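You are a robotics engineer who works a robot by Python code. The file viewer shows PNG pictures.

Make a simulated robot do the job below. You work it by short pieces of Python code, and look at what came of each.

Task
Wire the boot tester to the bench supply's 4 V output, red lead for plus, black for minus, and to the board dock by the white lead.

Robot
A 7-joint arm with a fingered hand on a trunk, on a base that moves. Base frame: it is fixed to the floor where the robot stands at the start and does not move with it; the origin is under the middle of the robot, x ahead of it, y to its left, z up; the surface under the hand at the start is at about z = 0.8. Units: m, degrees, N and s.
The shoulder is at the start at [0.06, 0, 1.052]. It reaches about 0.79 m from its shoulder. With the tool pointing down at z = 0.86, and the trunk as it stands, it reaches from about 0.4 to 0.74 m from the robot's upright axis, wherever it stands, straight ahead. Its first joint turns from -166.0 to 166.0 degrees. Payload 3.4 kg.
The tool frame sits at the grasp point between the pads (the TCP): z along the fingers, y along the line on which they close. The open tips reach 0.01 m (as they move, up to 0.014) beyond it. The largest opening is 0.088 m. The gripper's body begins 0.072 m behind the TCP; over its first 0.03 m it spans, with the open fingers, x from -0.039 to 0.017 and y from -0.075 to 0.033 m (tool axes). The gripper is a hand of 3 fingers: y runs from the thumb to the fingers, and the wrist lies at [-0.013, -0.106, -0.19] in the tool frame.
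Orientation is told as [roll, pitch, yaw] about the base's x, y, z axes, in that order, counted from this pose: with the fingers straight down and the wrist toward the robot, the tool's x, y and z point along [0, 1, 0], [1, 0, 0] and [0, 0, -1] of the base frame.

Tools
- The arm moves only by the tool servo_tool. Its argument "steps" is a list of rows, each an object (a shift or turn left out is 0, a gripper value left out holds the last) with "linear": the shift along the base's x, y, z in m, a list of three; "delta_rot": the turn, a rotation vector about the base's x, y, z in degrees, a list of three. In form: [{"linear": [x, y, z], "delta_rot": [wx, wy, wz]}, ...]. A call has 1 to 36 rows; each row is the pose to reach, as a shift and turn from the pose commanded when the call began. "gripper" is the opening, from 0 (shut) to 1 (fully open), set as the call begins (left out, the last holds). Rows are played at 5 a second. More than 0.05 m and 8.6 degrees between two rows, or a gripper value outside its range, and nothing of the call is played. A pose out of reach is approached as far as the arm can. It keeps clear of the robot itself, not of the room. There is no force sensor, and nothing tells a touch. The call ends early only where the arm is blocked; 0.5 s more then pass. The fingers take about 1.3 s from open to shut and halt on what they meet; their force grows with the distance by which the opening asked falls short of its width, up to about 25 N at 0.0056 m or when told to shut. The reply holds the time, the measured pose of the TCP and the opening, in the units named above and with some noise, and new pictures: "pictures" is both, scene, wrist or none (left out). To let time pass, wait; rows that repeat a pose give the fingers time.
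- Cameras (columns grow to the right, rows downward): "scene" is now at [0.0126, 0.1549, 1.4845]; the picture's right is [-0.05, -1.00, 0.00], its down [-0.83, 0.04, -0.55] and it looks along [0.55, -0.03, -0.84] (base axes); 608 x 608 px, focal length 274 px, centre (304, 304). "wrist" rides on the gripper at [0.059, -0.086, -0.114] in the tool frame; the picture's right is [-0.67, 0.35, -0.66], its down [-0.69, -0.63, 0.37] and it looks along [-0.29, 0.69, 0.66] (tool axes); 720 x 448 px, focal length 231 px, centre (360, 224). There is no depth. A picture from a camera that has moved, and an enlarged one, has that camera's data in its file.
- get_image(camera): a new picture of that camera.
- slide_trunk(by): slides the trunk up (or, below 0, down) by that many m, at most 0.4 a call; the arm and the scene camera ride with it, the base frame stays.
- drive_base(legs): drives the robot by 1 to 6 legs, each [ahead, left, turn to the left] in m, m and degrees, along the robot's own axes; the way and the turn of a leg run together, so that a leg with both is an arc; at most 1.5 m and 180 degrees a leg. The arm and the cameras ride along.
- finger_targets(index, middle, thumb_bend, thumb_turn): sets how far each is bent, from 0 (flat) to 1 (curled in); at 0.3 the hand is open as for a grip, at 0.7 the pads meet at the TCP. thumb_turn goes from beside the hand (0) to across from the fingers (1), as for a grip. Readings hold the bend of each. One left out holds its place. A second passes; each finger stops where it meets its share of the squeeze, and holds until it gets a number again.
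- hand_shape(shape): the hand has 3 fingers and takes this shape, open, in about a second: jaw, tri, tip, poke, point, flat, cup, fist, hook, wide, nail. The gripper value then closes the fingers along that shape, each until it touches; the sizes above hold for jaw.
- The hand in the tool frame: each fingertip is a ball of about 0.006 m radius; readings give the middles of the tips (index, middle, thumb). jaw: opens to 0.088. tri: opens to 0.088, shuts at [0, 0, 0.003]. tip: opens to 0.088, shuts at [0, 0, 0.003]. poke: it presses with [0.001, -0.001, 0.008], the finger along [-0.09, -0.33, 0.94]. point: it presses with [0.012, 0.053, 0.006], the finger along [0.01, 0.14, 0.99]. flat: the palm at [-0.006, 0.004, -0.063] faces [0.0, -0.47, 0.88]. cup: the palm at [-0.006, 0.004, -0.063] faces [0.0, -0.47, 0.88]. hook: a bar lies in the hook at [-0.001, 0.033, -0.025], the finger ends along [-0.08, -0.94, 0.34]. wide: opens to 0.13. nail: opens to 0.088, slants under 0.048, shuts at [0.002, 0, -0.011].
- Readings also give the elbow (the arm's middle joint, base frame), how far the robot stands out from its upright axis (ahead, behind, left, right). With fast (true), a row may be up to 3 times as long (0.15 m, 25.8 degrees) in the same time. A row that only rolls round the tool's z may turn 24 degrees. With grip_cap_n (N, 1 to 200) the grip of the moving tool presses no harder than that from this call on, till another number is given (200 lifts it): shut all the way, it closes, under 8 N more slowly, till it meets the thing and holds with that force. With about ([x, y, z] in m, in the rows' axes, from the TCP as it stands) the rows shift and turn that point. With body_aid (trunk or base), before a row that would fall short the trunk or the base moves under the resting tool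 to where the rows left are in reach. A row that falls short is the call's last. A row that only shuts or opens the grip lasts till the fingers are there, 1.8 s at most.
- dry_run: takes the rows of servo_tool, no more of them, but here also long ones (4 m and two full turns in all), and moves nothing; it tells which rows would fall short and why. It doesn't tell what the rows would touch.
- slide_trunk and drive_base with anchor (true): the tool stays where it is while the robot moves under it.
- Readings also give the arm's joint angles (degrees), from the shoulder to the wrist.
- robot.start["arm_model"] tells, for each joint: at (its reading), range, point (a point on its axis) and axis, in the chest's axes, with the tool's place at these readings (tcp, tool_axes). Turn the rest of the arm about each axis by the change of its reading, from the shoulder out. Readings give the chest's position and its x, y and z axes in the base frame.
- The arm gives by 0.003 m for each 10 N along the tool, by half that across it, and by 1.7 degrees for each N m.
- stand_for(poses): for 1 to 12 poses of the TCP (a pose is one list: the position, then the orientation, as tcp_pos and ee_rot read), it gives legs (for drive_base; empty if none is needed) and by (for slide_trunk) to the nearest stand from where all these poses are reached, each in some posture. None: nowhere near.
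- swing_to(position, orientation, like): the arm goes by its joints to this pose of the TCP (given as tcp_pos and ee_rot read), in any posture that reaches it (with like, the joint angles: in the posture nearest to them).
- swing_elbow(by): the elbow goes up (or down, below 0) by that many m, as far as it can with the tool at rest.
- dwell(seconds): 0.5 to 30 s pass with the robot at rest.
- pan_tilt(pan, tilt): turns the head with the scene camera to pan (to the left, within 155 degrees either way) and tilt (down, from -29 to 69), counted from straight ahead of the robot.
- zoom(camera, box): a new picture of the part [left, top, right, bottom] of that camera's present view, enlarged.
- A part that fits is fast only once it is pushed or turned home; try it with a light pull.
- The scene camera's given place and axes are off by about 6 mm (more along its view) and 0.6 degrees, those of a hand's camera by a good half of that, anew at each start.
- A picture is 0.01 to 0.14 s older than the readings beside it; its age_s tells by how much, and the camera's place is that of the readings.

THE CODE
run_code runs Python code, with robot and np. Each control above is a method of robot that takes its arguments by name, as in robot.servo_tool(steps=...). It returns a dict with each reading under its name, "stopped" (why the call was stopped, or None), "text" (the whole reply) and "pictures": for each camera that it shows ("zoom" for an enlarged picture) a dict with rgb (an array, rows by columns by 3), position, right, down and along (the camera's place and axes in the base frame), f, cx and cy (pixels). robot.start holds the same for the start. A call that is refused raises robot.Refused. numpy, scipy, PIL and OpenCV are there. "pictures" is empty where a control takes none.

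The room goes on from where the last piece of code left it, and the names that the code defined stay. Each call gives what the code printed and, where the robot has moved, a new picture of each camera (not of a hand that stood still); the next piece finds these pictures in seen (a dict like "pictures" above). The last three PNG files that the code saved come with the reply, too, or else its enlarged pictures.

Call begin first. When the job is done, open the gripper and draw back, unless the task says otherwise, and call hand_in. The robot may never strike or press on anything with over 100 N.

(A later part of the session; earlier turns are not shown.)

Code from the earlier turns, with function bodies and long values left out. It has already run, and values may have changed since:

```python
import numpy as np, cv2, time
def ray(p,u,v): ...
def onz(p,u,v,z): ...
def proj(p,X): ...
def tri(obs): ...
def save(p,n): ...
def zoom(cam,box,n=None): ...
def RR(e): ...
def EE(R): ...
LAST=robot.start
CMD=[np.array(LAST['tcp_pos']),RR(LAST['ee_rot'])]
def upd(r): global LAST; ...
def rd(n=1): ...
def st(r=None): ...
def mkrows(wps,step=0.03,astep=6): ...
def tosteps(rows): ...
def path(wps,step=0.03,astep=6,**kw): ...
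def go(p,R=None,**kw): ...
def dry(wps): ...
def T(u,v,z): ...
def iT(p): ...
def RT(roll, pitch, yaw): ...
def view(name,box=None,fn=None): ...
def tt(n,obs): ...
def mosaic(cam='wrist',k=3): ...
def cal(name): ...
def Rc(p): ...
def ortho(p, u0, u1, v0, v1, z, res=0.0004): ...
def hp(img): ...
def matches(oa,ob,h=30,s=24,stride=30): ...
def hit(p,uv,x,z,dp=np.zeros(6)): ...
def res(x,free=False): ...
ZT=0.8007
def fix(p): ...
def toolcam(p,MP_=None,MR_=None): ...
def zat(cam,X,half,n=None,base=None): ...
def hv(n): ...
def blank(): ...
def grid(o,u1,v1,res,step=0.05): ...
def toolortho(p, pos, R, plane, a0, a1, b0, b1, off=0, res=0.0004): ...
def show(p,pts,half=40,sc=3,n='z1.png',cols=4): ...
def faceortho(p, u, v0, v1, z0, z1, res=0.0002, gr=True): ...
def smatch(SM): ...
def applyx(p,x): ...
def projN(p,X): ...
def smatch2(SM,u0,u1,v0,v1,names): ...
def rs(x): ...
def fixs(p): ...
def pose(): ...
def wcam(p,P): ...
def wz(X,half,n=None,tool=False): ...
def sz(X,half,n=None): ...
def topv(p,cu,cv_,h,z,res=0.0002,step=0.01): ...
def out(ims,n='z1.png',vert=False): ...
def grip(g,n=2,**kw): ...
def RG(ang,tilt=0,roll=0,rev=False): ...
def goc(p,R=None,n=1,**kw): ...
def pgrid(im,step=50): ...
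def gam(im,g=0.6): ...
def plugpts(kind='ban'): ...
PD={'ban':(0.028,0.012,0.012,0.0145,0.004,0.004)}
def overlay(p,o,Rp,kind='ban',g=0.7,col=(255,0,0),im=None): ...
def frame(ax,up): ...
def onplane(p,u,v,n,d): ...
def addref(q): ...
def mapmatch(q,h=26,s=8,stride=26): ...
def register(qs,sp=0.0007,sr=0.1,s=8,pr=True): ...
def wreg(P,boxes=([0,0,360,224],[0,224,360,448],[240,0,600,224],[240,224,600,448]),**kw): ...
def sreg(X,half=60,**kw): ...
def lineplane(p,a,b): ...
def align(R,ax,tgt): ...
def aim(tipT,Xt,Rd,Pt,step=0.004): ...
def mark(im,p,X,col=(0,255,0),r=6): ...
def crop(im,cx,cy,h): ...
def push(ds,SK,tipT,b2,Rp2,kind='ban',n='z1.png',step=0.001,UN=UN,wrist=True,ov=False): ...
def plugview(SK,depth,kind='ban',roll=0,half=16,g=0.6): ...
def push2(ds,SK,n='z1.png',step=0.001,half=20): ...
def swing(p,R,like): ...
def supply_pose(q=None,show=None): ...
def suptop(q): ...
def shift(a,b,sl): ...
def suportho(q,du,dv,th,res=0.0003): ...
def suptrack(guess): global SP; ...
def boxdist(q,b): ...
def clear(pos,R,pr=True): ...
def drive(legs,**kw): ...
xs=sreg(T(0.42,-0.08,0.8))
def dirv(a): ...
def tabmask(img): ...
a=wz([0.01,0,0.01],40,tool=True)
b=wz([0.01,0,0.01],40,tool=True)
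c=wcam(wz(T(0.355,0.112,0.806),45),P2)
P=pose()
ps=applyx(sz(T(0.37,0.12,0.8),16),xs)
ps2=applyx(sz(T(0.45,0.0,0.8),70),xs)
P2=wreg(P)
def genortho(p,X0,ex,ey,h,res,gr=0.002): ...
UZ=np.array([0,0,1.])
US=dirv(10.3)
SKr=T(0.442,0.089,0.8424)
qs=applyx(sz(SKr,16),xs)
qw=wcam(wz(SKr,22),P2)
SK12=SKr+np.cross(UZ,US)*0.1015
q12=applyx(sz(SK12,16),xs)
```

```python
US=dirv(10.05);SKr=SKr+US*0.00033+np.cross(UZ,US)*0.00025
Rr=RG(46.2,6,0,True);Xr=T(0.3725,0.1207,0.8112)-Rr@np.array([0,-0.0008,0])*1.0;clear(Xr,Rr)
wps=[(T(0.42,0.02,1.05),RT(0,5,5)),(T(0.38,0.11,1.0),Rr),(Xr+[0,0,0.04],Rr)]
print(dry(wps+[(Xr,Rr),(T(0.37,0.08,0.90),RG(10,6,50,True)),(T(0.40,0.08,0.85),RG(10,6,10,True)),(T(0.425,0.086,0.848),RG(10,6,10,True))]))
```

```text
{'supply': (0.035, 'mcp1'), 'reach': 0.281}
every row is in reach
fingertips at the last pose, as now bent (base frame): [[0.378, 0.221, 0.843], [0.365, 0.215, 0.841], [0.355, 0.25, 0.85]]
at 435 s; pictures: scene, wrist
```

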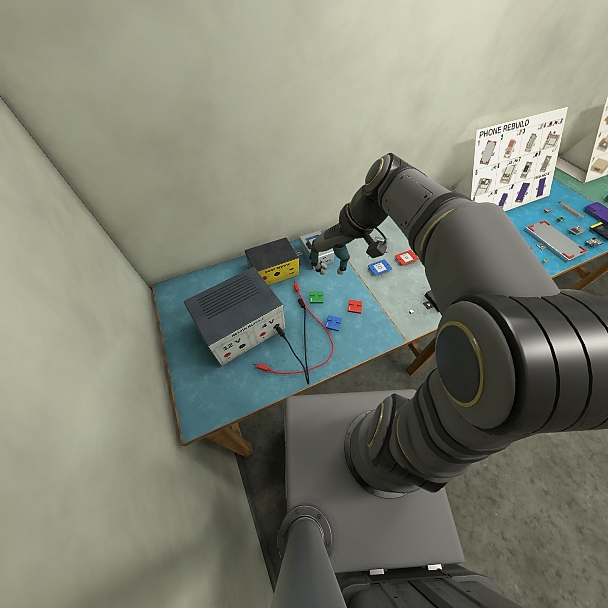

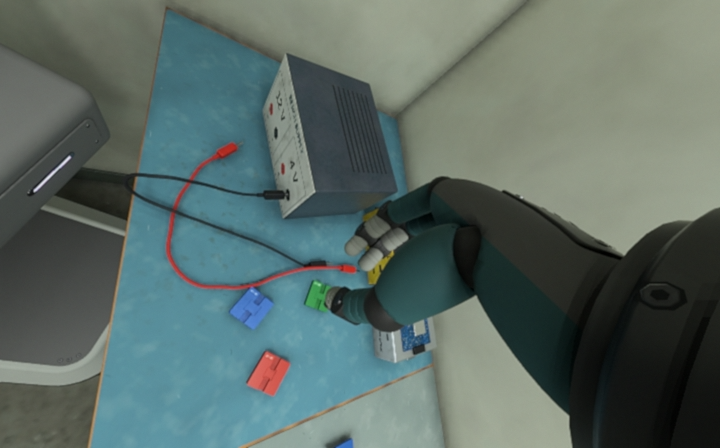

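```python
drive([[-0.03,0,0]])
path(wps,step=0.02,gripper=0.22);st()
P=pose();P2=wreg(P);print('true-cmd',iT(P2[0]-CMD[0]))
aim(np.zeros(3),Xr+[0,0,0.008],Rr,P2,step=0.008);P=pose();P2=wreg(P);print(iT(P2[0]-Xr))
aim(np.zeros(3),Xr+[0,0,-0.0012],Rr,P2,step=0.003);P=pose();print(iT(P[0]-Xr),LAST['fingertips'])
a=wz([0.008,0,0.003],36,tool=True);out([gam(a['rgb'],0.8)])
```

```text
base [ 0.0313 -0.0019 -0.3   ] -> [ 0.0016  0.0019 -0.    ] [0.0022 0.0012 0.    ]
t 444.0 tcp [0.3051, 0.2479, 0.8515] rot [6.0, -0.3, -22.4] w 0.0196 q [-36.5, 18.5, 26.9, 133.7, -72.2, 47.3, 145.8] elb [0.1408, 0.0759, 1.2902]
register n 30 dp mm [ 0.63 -1.05  1.3 ] dr [0.025 0.037 0.017] res mm 0.056
true-cmd [ 0.0024 -0.0013  0.0017]
register n 15 dp mm [ 1.23 -0.85  0.75] dr [ 0.046  0.063 -0.02 ] res mm 0.091
[ 0.0001 -0.0002  0.0066]
[-0.0011  0.0013 -0.0007] [[0.0053, 0.0158, 0.0029], [-0.0102, 0.0151, 0.0026], [0.0001, -0.0154, 0.0026]]
at 448 s; pictures: scene, wrist, z1.png
```

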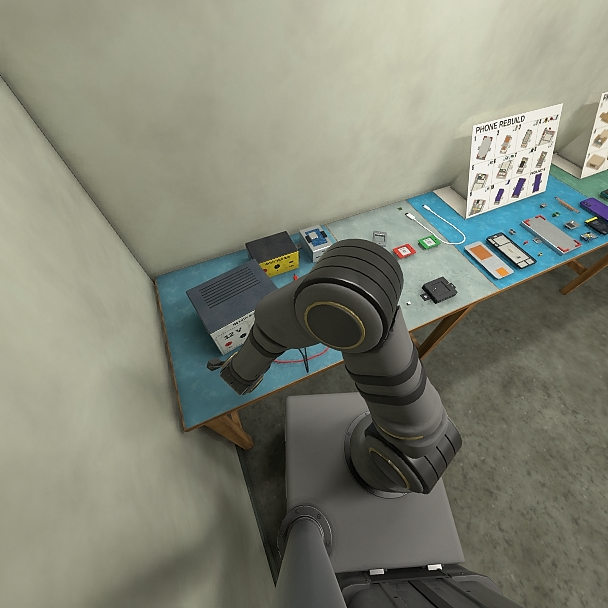

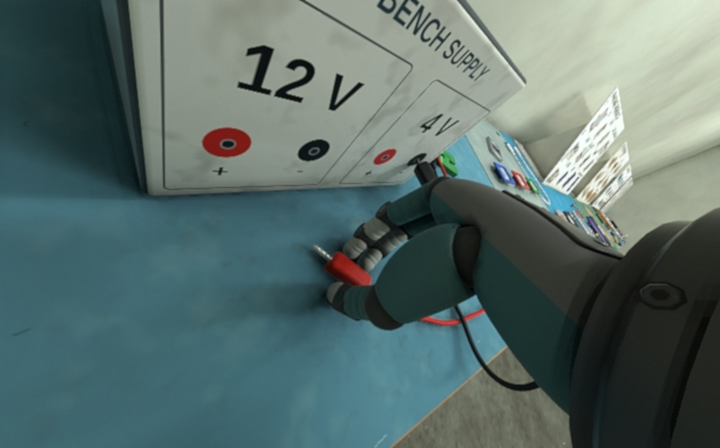

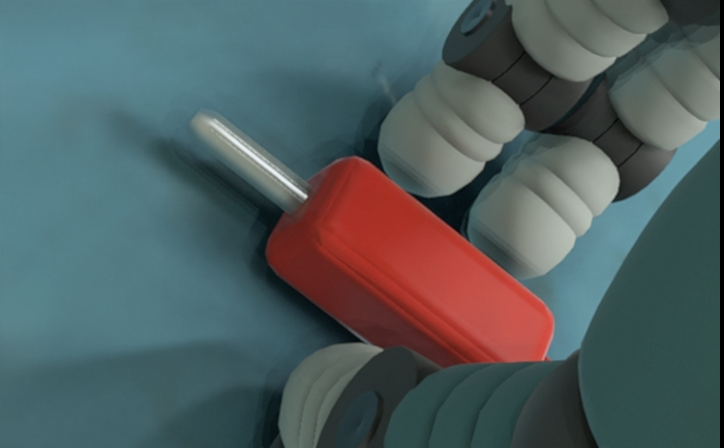

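```python
P2=wreg(P);aw=wcam(a,P2)
for uv in ((199,119),(298,199)): print(P2[1].T@(onz(aw,*uv,ZT+0.006)-P2[0]))
print(dry([(Xr+[0,0,0.04],Rr),(T(0.375,0.085,0.88),RG(10,6,45,True)),(T(0.39,0.08,0.85),RG(10,6,10,True)),(T(0.425,0.086,0.848),RG(10,6,10,True))]))
grip(0.0,7,grip_cap_n=9);print(LAST['gripper_width'],LAST['fingertips'])
b=wz([0.008,0,0.003],36,tool=True)
go(CMD[0]+[0,0,0.006],step=0.003);go(CMD[0]+[0,0,0.03],step=0.01);print(LAST['gripper_width'],LAST['fingertips'])
c=wz([0.008,0,0.003],36,tool=True);out([pgrid(gam(b['rgb'],0.8)),pgrid(gam(c['rgb'],0.8))])
```

```text
register n 12 dp mm [ 0.06 -1.12  0.87] dr [ 0.048  0.028 -0.022] res mm 0.085
[ 0.0265 -0.0001  0.0076]
[ 0.0138 -0.0003  0.0063]
every row is in reach
fingertips at the last pose, as now bent (base frame): [[0.378, 0.224, 0.843], [0.365, 0.218, 0.841], [0.357, 0.249, 0.849]]
0.009 [[0.005, 0.0088, 0.0026], [-0.0094, 0.0099, 0.0029], [-0.0001, -0.0112, 0.0024]]
0.0084 [[0.005, 0.0088, 0.0026], [-0.0094, 0.0099, 0.0029], [-0.0001, -0.0112, 0.0024]]
at 452 s; pictures: scene, wrist, z1.png
```

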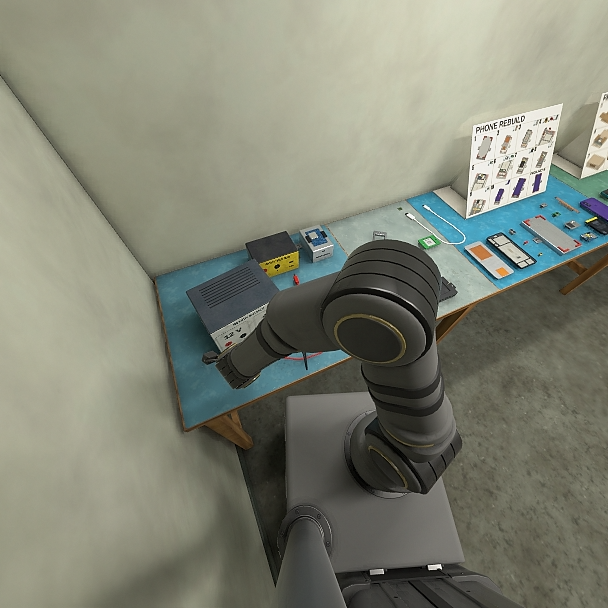

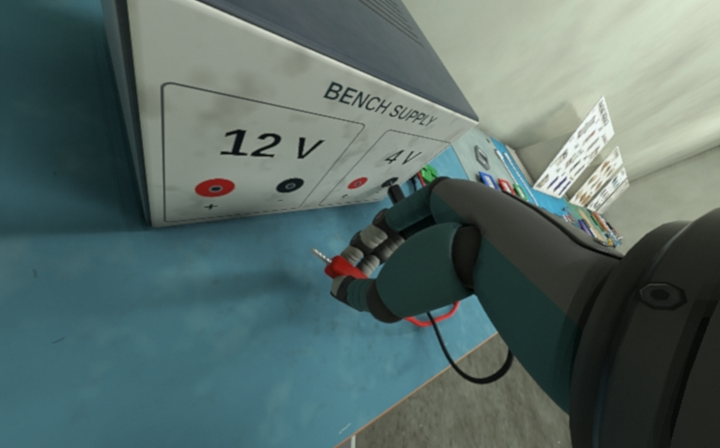

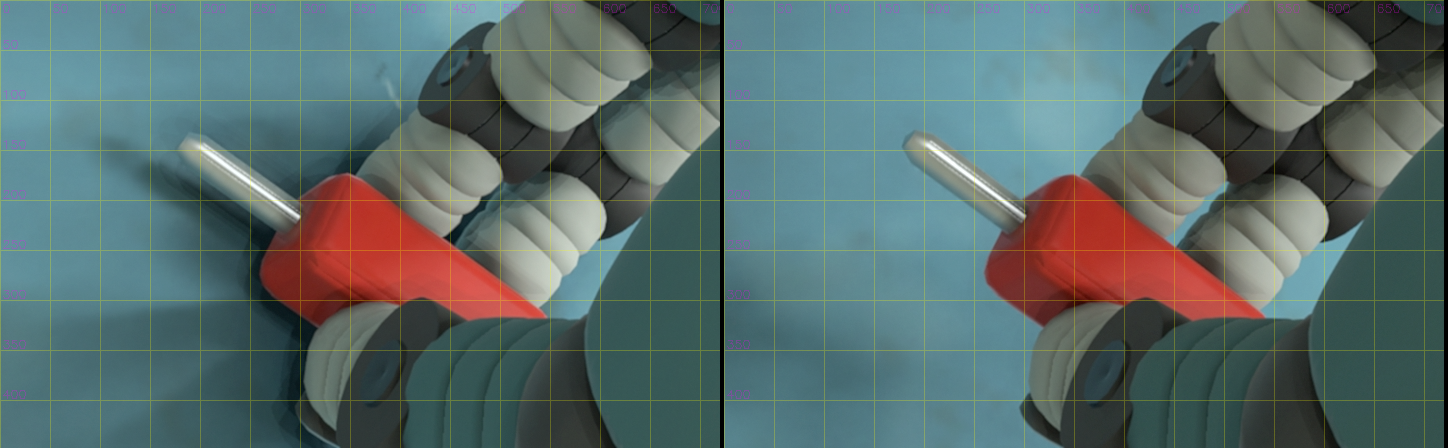

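```python
bw=wcam(b,P2);tipP=P2[1].T@(onz(bw,186,140,ZT+0.006)-P2[0]);basP=P2[1].T@(onz(bw,291,219,ZT+0.006)-P2[0]);upT=P2[1].T@UZ;print(tipP,basP)
go(T(0.375,0.115,0.885),RG(10,6,45,True),step=0.015,astep=6);st();P=pose();P2=wreg(P);xs=sreg(T(0.42,0.02,0.8))
qa=applyx(sz(P2[0]+P2[1]@np.array([0.005,0,0.005]),16),xs);wp=wcam(wz([0.014,-0.002,0.006],20,tool=True),P2)
Rp=frame(tipP-basP,upT)
out([pgrid(gam(qa['rgb'],0.8)),overlay(qa,P2[0]+P2[1]@basP,P2[1]@Rp,col=(0,0,255))],'z1.png');out([pgrid(gam(wp['rgb'],0.8))],'z2.png')
```

```text
[ 0.0264 -0.0029  0.0076] [ 0.0134 -0.0026  0.0062]
t 454.7 tcp [0.3084, 0.2436, 0.8845] rot [5.9, 45.0, -58.7] w 0.0084 q [-1.3, 11.3, 35.3, 129.5, 1.7, 35.9, 97.1] elb [0.1395, 0.0229, 1.3013]
register n 139 dp mm [ 0.53 -1.5   0.4 ] dr [ 0.035  0.007 -0.032] res mm 0.064
register n 28 dp mm [-0.01  0.01  0.05] dr [-0.001  0.008  0.012] res mm 0.033
 scene shift mm [-0.02 -0.09  0.  ]
at 455 s; pictures: scene, wrist, z1.png, z2.png
```

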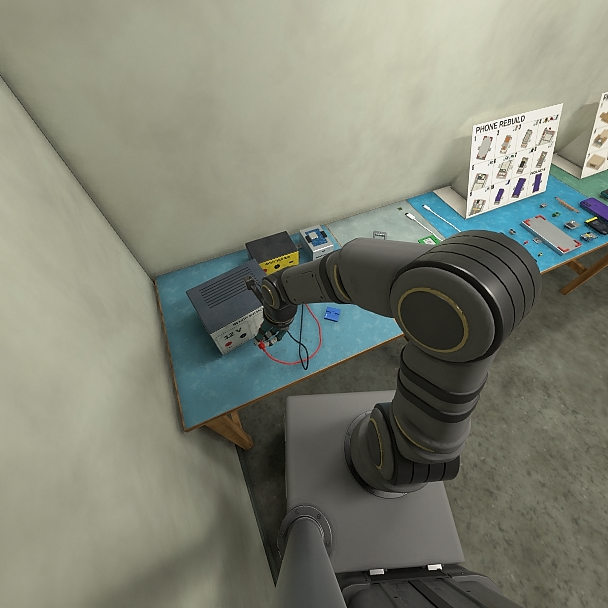

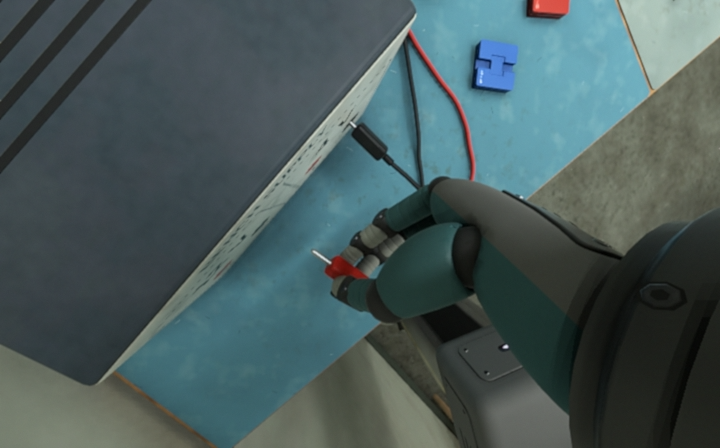

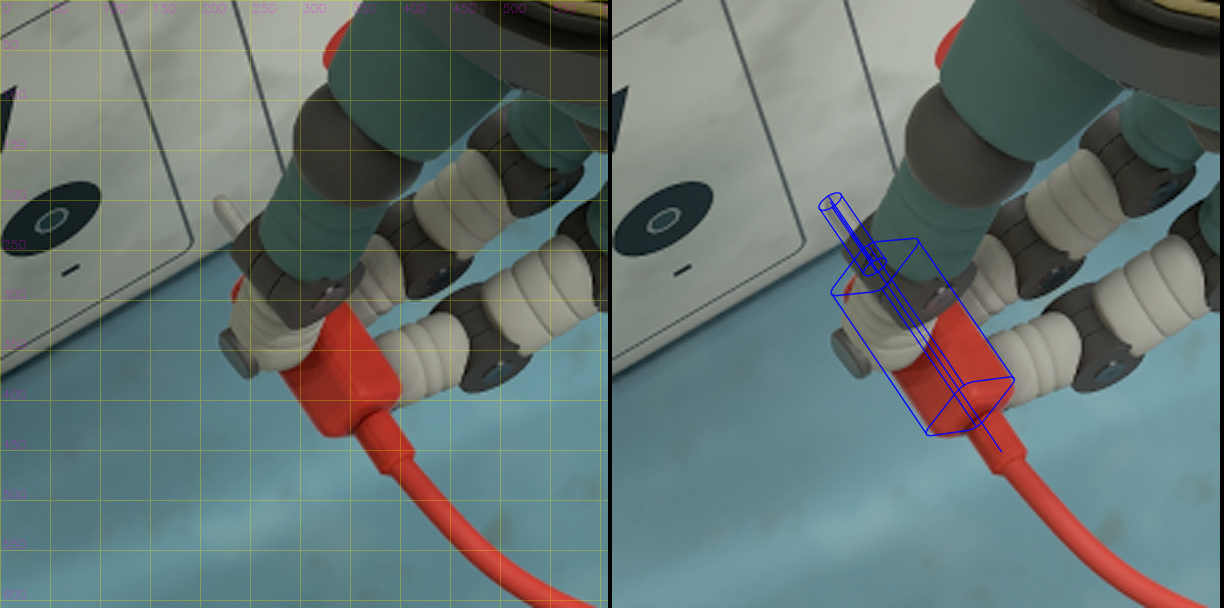

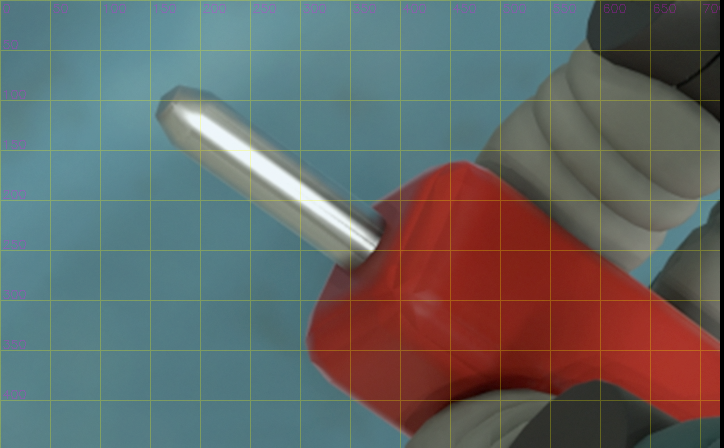

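```python
def inhand(wp,qa,P2,wtip,wbas,stip,srear,Lp=0.0135,up=None):
    tipW,e=tri([(wp,*wtip),(qa,*stip)]);tipT=P2[1].T@(tipW-P2[0])
    nw,dw=lineplane(wp,wtip,wbas);rearT=P2[1].T@(onplane(qa,*srear,nw,dw)-P2[0])
    ax=(tipT-rearT)/np.linalg.norm(tipT-rearT);print('tip',tipT,e,'rear',rearT,'len',np.linalg.norm(tipT-rearT),'ax',ax);return tipT,ax
tipT,ax=inhand(wp,qa,P2,(167,99),(361,243),(220,200),(397,464));print(tipP,Rp[:,0])
tipT=(tipT*2+tipP)/3;ax=ax+Rp[:,0];ax/=np.linalg.norm(ax);Rp2=frame(ax,upT);b2=tipT-ax*0.0135
Rd=align(RG(10,6,6,True),ax,US);clear(SKr+US*0.0095-Rd@tipT,Rd)
aim(tipT,SKr-US*0.035+T(0,0.005,0.005),Rd,P2,step=0.012);st();P=pose();P2=wreg(P)
w1=wcam(wz([0.04,0,0.005],50,tool=True),P2)
aim(tipT,SKr-US*0.02,Rd,P2);P=pose();P2=wreg(P);print('tip-socket',iT(P2[0]+P2[1]@tipT-SKr+US*0.02))
w2=wcam(wz([0.03,0,0.005],36,tool=True),P2)
out([mark(overlay(q,Pq[0]+Pq[1]@b2,Pq[1]@Rp2,col=(0,0,255)),q,SKr) for q,Pq in ((w2,P2),)]+[mark(gam(w1['rgb'],0.7),w1,SKr)])
```

```text
tip [ 0.0265 -0.0036  0.0068] [0.0001, 0.0001] rear [-0.0254 -0.0015  0.0024] len 0.05213636025227323 ax [ 0.9956 -0.0402  0.0846]
[ 0.0264 -0.0029  0.0076] [ 0.9939 -0.0208  0.1079]
{'supply': (0.005, 'mcp1'), 'reach': 0.375}
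t 458.5 tcp [0.3261, 0.2172, 0.8508] rot [5.7, 5.9, -60.3] w 0.008 q [-33.1, 23.4, 23.0, 122.7, -48.1, 57.4, 152.4] elb [0.1639, 0.0836, 1.2817]
register n 24 dp mm [ 0.2  -1.48  0.48] dr [-0.019  0.135 -0.001] res mm 0.102
register n 15 dp mm [-0.01 -0.46  0.54] dr [ 0.08   0.021 -0.064] res mm 0.07
tip-socket [0.0004 0.0001 0.0004]
at 461 s; pictures: scene, wrist, z1.png
```

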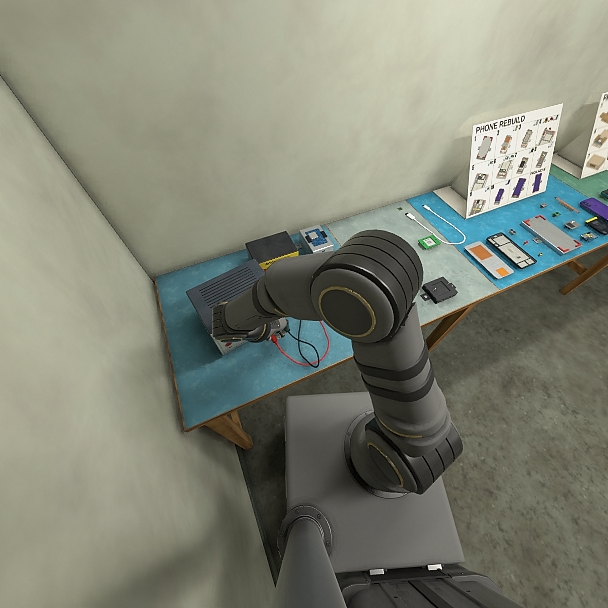

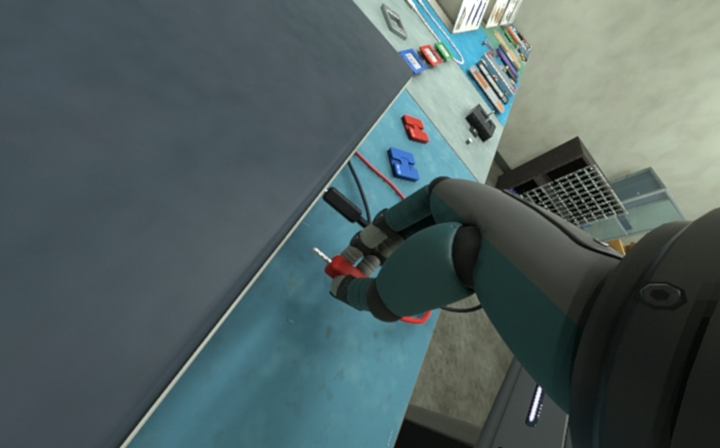

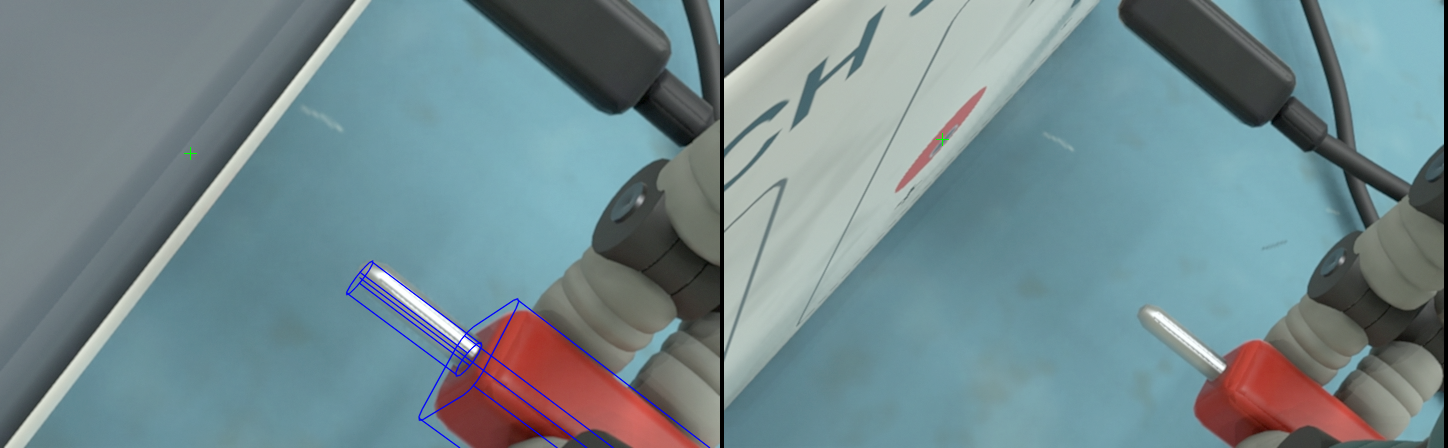

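```python
print(LAST['fingertips'])
qa=applyx(sz(P2[0]+P2[1]@np.array([-0.01,0,0.003]),16),xs);wp=wcam(wz([0.014,-0.002,0.006],20,tool=True),P2)
out([pgrid(gam(qa['rgb'],0.8)),overlay(qa,P2[0]+P2[1]@b2,P2[1]@Rp2,col=(0,0,255))],'z1.png');out([pgrid(gam(wp['rgb'],0.8))],'z2.png')
```

```text
[[0.0046, 0.0075, 0.0027], [-0.009, 0.0095, 0.0026], [-0.0001, -0.0109, 0.0018]]
at 461 s; pictures: z1.png, z2.png
```

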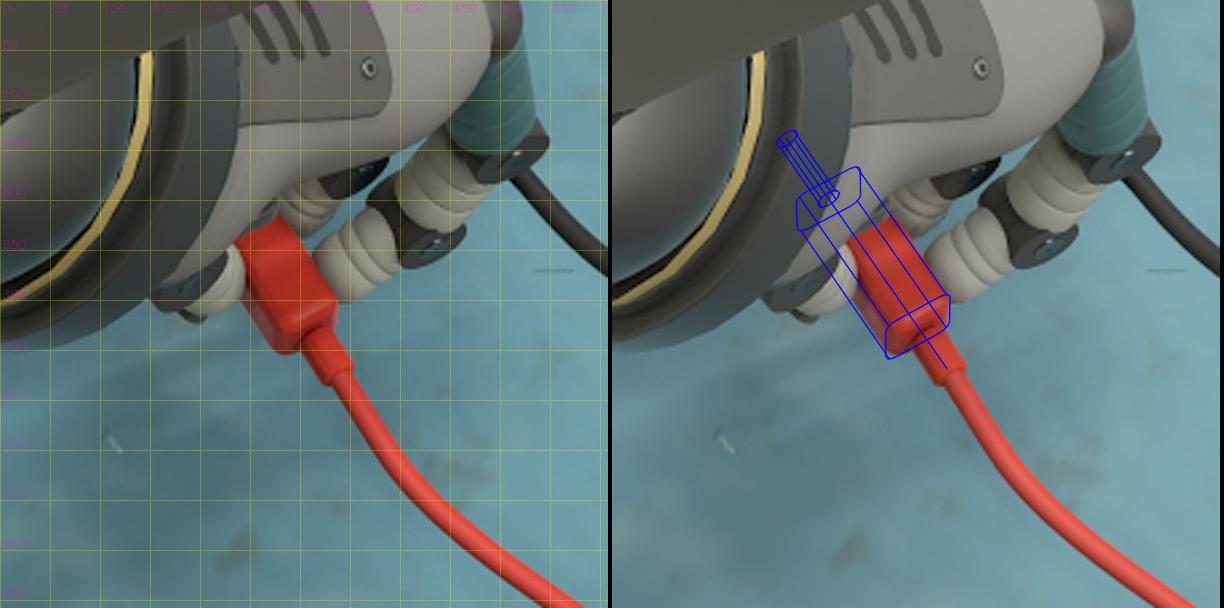

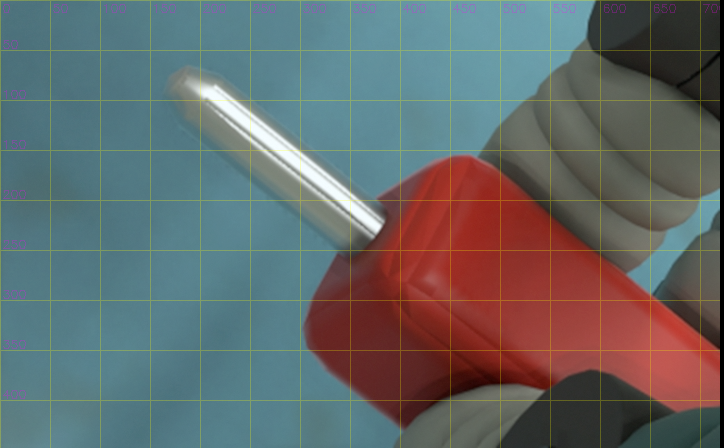

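```python
n_=Rp2[:,2];tw=toolcam(wp)
tipT=onplane(tw,177,79,n_,n_@tipT);bas_=onplane(tw,366,230,n_,n_@tipT);ax=tipT-np.array([-0.0254,-0.0017,0.0023]);ax-=n_*(ax@n_);ax/=np.linalg.norm(ax);print(tipT,bas_,ax)
Rp2=frame(ax,n_);b2=tipT-ax*0.0135
Rd=align(P2[1],ax,US)
aim(tipT,SKr-US*0.004,Rd,P2);P=pose();P2=wreg(P);print('tip-socket',iT(P2[0]+P2[1]@tipT-SKr+US*0.004))
aim(tipT,SKr-US*0.002,Rd,P2)
def push3(ds,SK,U,n='z1.png',step=0.001):
    ims=[]
    for d in ds:
        go(CMD[0]+U*d,step=step);P=pose()
        print('adv',d,'tip-socket(read)',iT(P[0]+P[1]@tipT-SK),'cmd err',iT(P[0]-CMD[0]),LAST['gripper_width'],LAST['bend'])
        w=wz(b2-Rp2[:,0]*0.008,26,tool=True);q=applyx(sz(SK-U*0.02,16),xs);c=proj(q,SK-U*0.022)
        ims.append(np.vstack([cv2.resize(overlay(toolcam(w),b2,Rp2,KIND,col=(0,0,255))[:,80:640],(360,288),interpolation=cv2.INTER_AREA),crop(mark(gam(q['rgb'],0.7),q,SK),c[0],c[1],180)]))
    out(ims,n);return P
KIND='ban'
P=push3([0.002,0.002,0.003],SKr,US)
```

```text
[ 0.0266 -0.0022  0.0071] [ 0.0134 -0.0022  0.0058] [ 0.9953 -0.0089  0.0962]
register n 9 dp mm [ 0.76 -1.74  0.98] dr [0.024 0.139 0.007] res mm 0.061
tip-socket [-0.0003 -0.0011  0.0004]
adv 0.002 tip-socket(read) [ 0.0002  0.0017 -0.0007] cmd err [ 0.0007  0.     -0.0006] 0.008 [0.67, 0.66, 0.65, 1.0]
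adv 0.002 tip-socket(read) [ 0.002   0.0021 -0.0008] cmd err [ 0.0005  0.0001 -0.0007] 0.007 [0.67, 0.67, 0.66, 1.0]
adv 0.003 tip-socket(read) [0.0045 0.0013 0.0001] cmd err [ 0.0001 -0.0012  0.0001] 0.0069 [0.67, 0.67, 0.66, 1.0]
at 468 s; pictures: scene, wrist, z1.png
```

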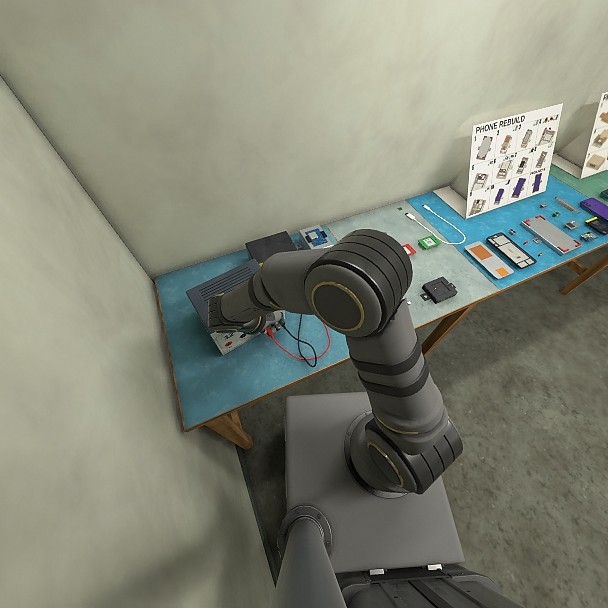

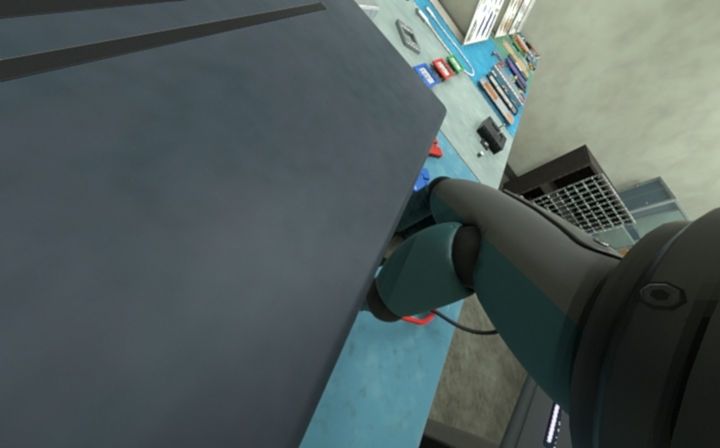

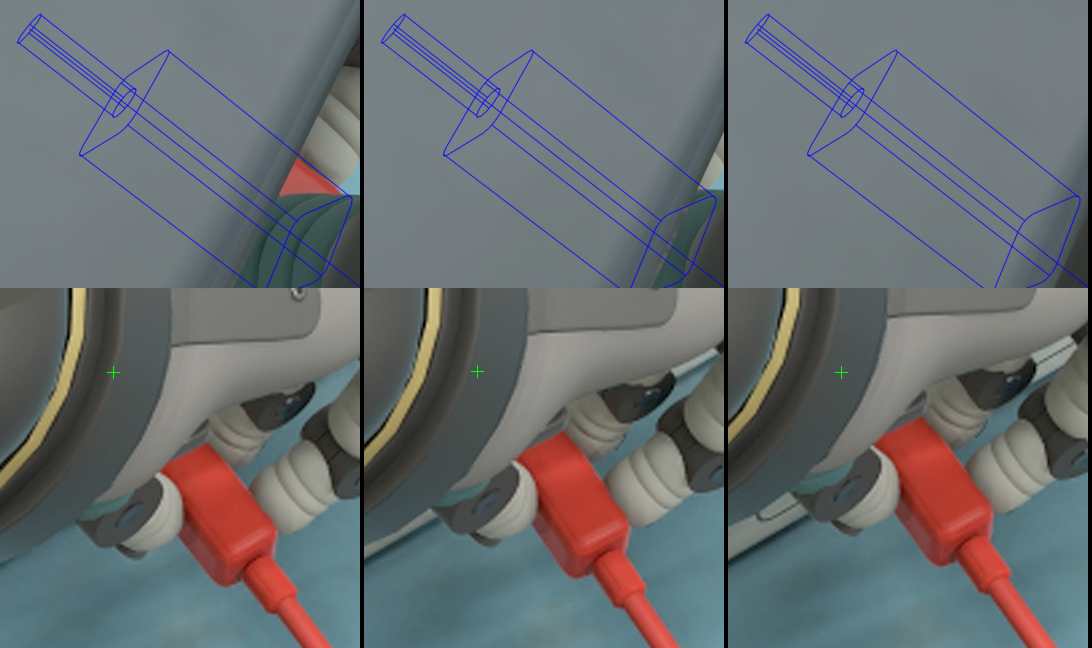

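```python
P=push3([0.003,0.002,0.002,0.0015],SKr,US)
```

```text
adv 0.003 tip-socket(read) [ 0.0075  0.003  -0.0002] cmd err [ 0.0001 -0.0001 -0.0001] 0.0069 [0.67, 0.67, 0.66, 1.0]
adv 0.002 tip-socket(read) [ 0.0084  0.003  -0.0008] cmd err [-0.0009 -0.0004 -0.0007] 0.0069 [0.67, 0.67, 0.66, 1.0]
adv 0.002 tip-socket(read) [ 0.0096  0.0019 -0.0008] cmd err [-0.0017 -0.0019 -0.0007] 0.0069 [0.67, 0.67, 0.66, 1.0]
adv 0.0015 tip-socket(read) [0.0105 0.002  0.0004] cmd err [-0.0023 -0.002   0.0005] 0.0069 [0.67, 0.67, 0.66, 1.0]
at 474 s; pictures: scene, wrist, z1.png
```

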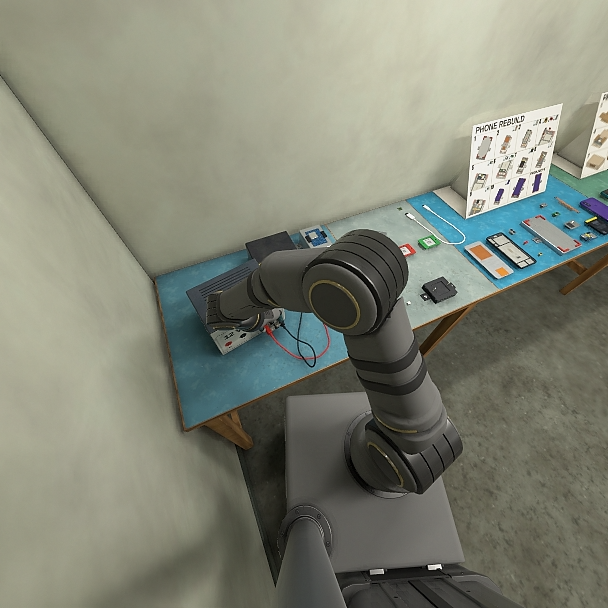

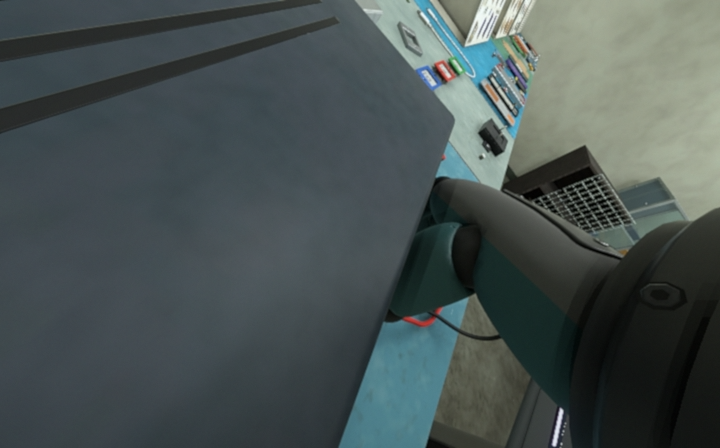

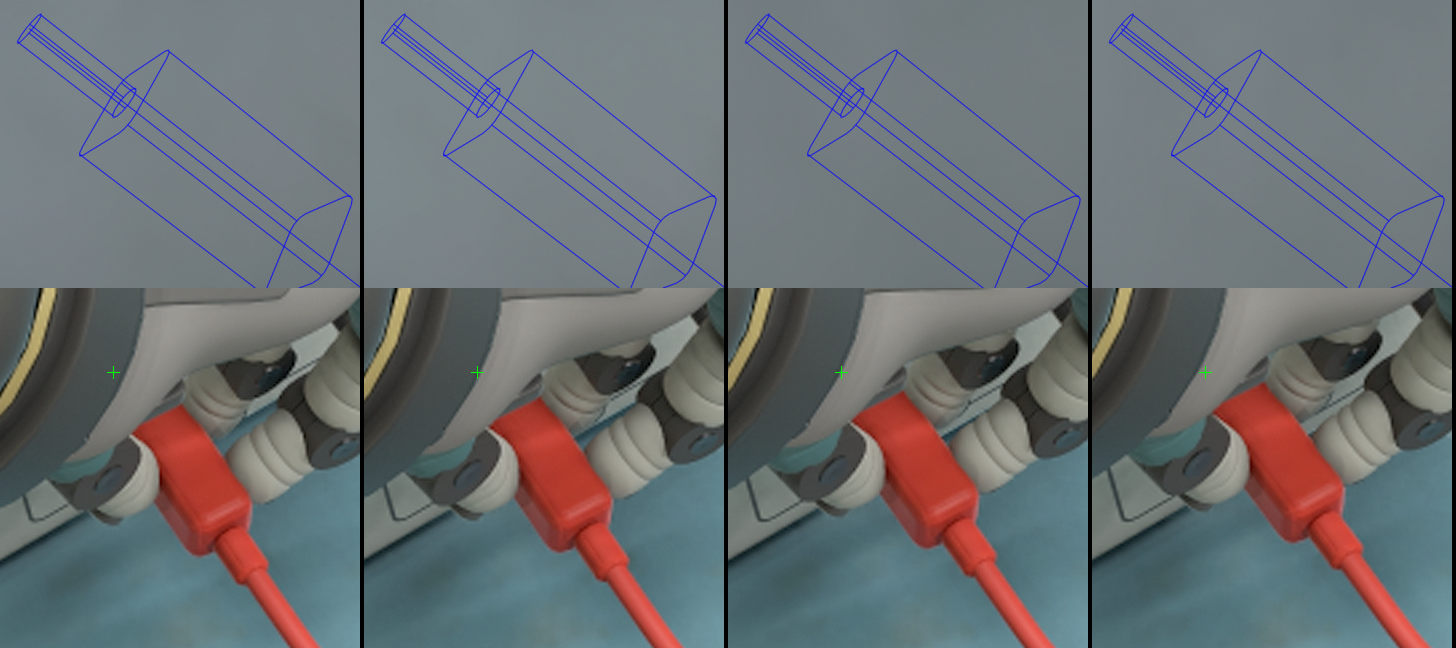

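```python
P=push3([-0.0035,-0.0015,-0.0015],SKr,US)
```

```text
adv -0.0035 tip-socket(read) [ 0.0095  0.0025 -0.0002] cmd err [ 0.0001 -0.0009 -0.0001] 0.0082 [0.67, 0.67, 0.66, 1.0]
adv -0.0015 tip-socket(read) [0.0083 0.003  0.0006] cmd err [ 0.0004 -0.0002  0.0007] 0.0082 [0.67, 0.67, 0.66, 1.0]
adv -0.0015 tip-socket(read) [ 0.008   0.0029 -0.0008] cmd err [ 0.0016  0.     -0.0008] 0.0082 [0.67, 0.67, 0.66, 1.0]
at 478 s; pictures: scene, wrist, z1.png
```

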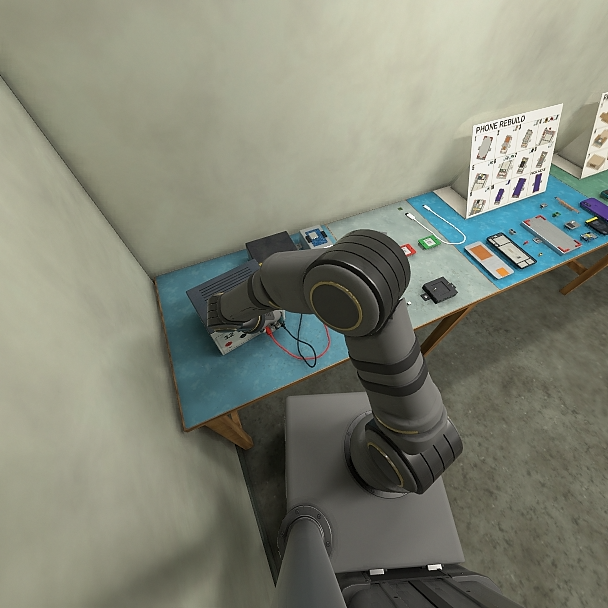

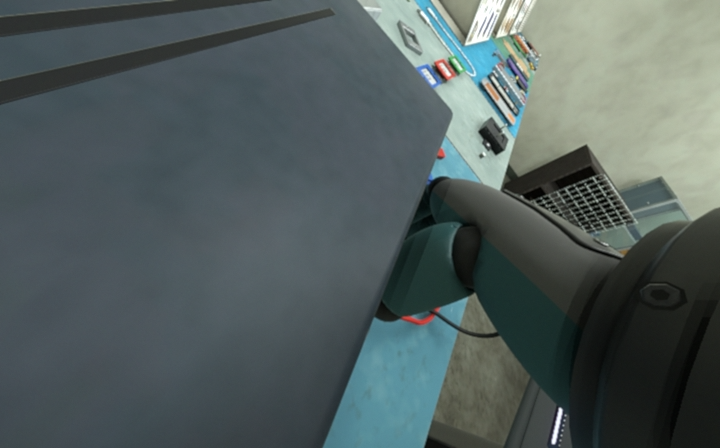

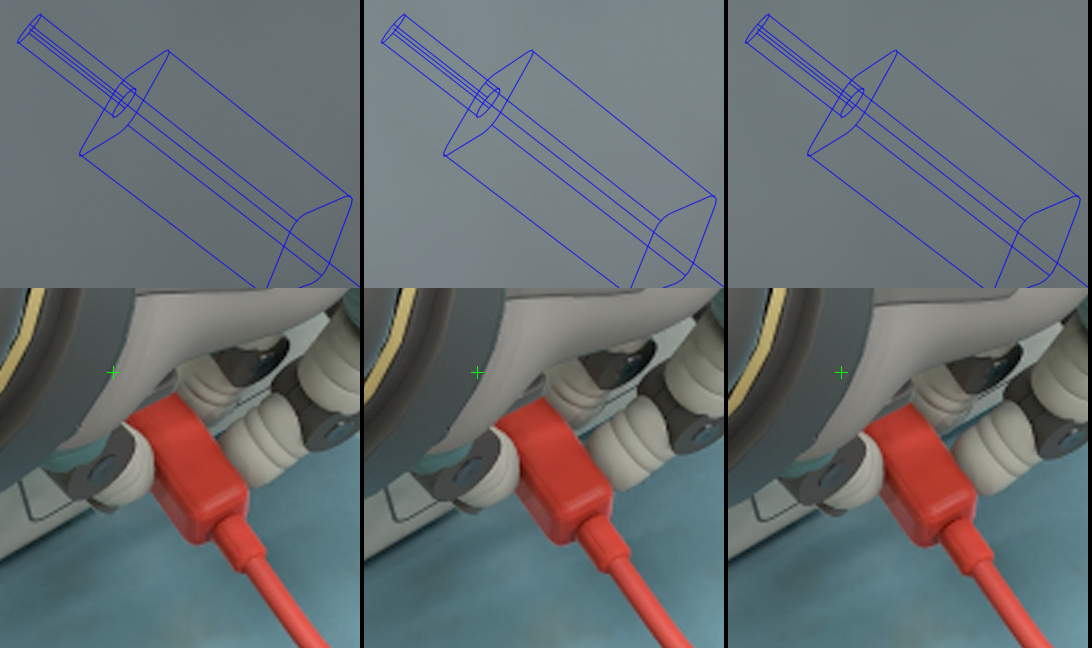

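```python
go(CMD[0]+US*0.006,step=0.001);go(CMD[0]-US*0.003,step=0.001)
grip(0.16,7);print(LAST['gripper_width'])
go(CMD[0]+[0,0,0.03]-US*0.003,step=0.006)
go(CMD[0]+[0,0,0.04]-US*0.02,step=0.012)
go(T(0.385,0.07,0.95),RG(10,25,40,True),step=0.015);st();P=pose();P2=wreg(P)
Xm=SKr-np.cross(UZ,US)*0.02-US*0.015
w=wcam(wz(Xm,45),P2)
def planeortho(p,X0,ex,ey,hx,hy,res,gr=0.005,g=0.7):
    a=np.arange(-hx,hx,res)+res/2;b=np.arange(-hy,hy,res)+res/2;Bm,Am=np.meshgrid(b,a,indexing='ij');X=X0+Am[...,None]*ex-Bm[...,None]*ey
    uv=(projN(p,X.reshape(-1,3))-0.5).astype(np.float32).reshape(*Am.shape,2);im=gam(cv2.remap(p['rgb'],uv[...,0],uv[...,1],cv2.INTER_LINEAR),g);gi=im.copy()
    for k in range(-int(hx/gr),int(hx/gr)+1):
        x=int(round((k*gr+hx)/res-0.5));cv2.line(gi,(x,0),(x,len(b)),(0,255,0) if k==0 else (255,255,255),1)
    for k in range(-int(hy/gr),int(hy/gr)+1):
        x=int(round((k*gr+hy)/res-0.5));cv2.line(gi,(0,x),(len(a),x),(0,255,0) if k==0 else (255,255,255),1)
    return cv2.addWeighted(im,0.7,gi,0.3,0)
out([gam(w['rgb'],0.7),planeortho(w,SKr-np.cross(UZ,US)*0.02,-np.cross(UZ,US),US,0.04,0.045,0.00012)])
```

```text
0.0123
t 487.2 tcp [0.3341, 0.2047, 0.9498] rot [25.1, 39.7, -58.5] w 0.0146 q [-20.5, -11.0, 11.9, 139.7, 3.7, 31.2, 104.0] elb [0.043, 0.0013, 1.3137]
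register n 354 dp mm [ 0.4  -1.37  0.19] dr [0.011 0.01  0.058] res mm 0.08
at 488 s; pictures: scene, wrist, z1.png
```

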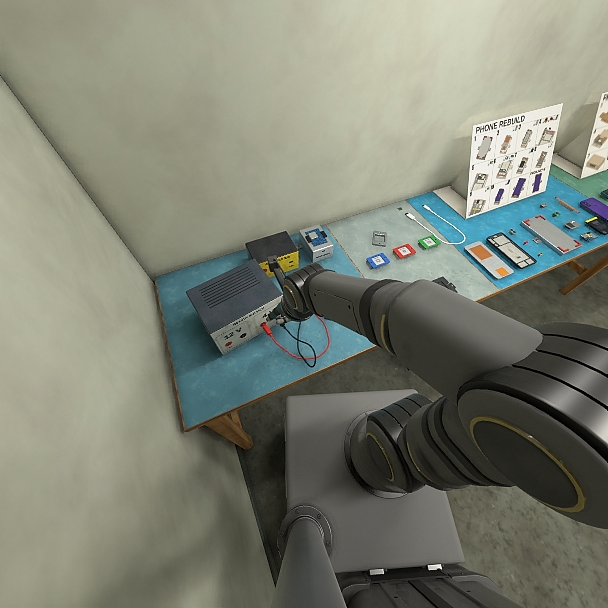

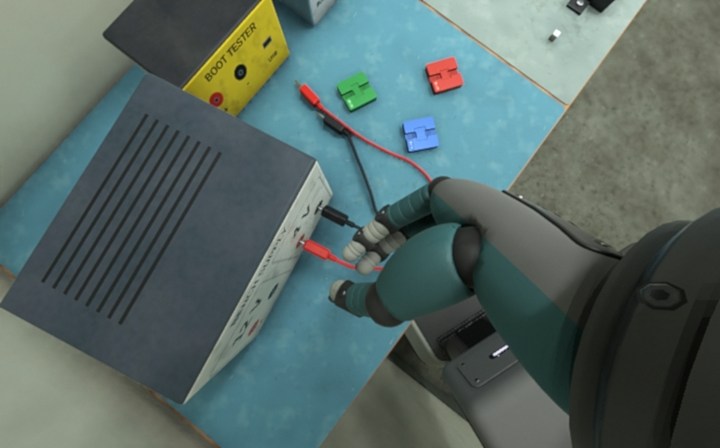

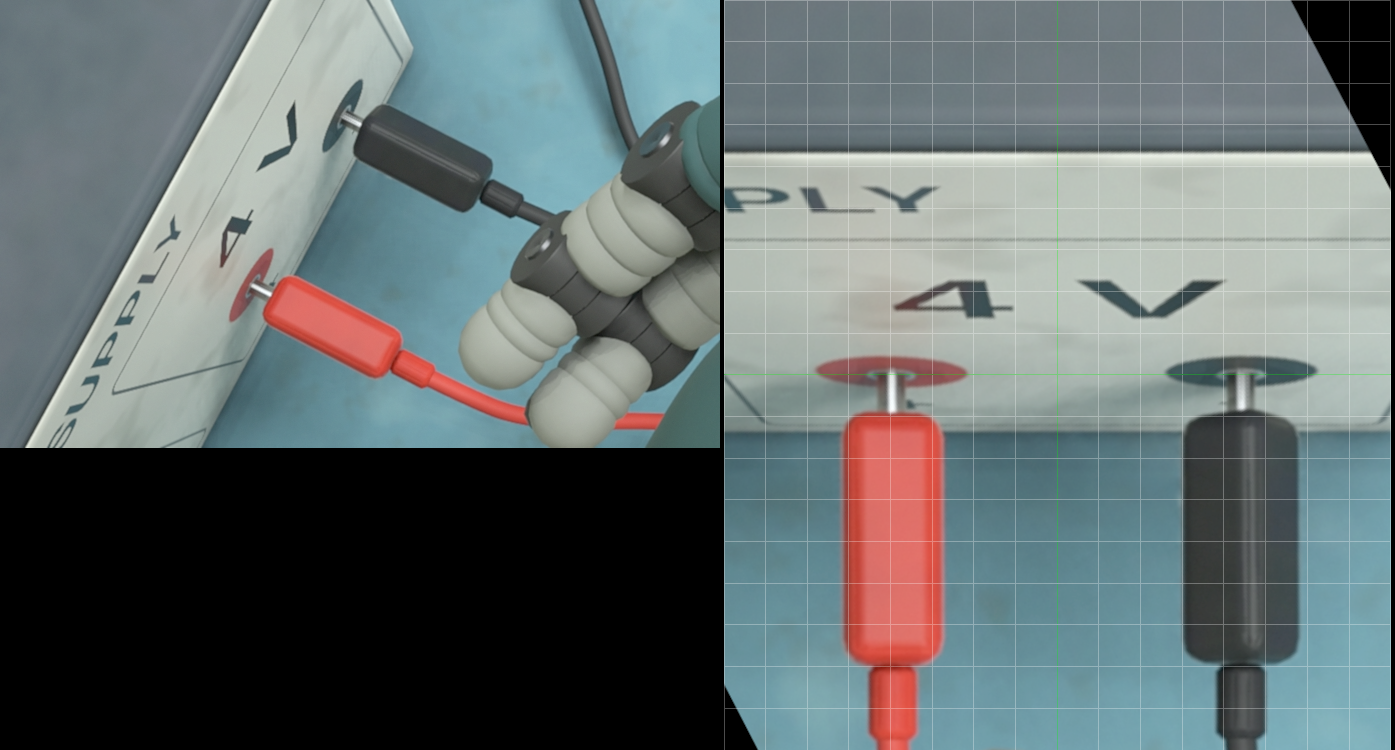

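```python
PD['ban']=(0.030,0.012,0.012,0.0135,0.004,0.004)
go(T(0.47,-0.03,0.98),RG(0,25,40,True),step=0.02);P=pose();P2=wreg(P);xs=sreg(T(0.52,-0.08,0.8))
X=T(0.545,-0.045,0.806);w=wcam(wz(X,60),P2);q=applyx(sz(X,25),xs)
out([topv(w,0.545,-0.045,0.065,ZT+0.006,0.0002),topv(q,0.545,-0.045,0.065,ZT+0.006,0.0002)],'z1.png')
TR=T(0.616,0.0215,0.8424);TB=T(0.616,-0.020,0.8424);TU=T(0.616,-0.0667,0.8424);DU=T(0.616,-0.1795,0.8424);VL=T(0,1,0)
rows=[]
for X in (TR,TB,TU):
    rows.append(np.vstack([genortho(c,X,-VL,UZ,0.011,0.00006) for c in (wcam(wz(X,16),P2),applyx(sz(X,16),xs))]))
out(rows,'z2.png')
```

```text
register n 422 dp mm [ 0.47 -1.67 -1.25] dr [-0.061  0.038  0.048] res mm 0.076
register n 107 dp mm [-0.06 -0.02 -0.09] dr [0.008 0.004 0.006] res mm 0.041
 scene shift mm [-0.01 -0.11  0.  ]
at 490 s; pictures: scene, wrist, z1.png, z2.png
```

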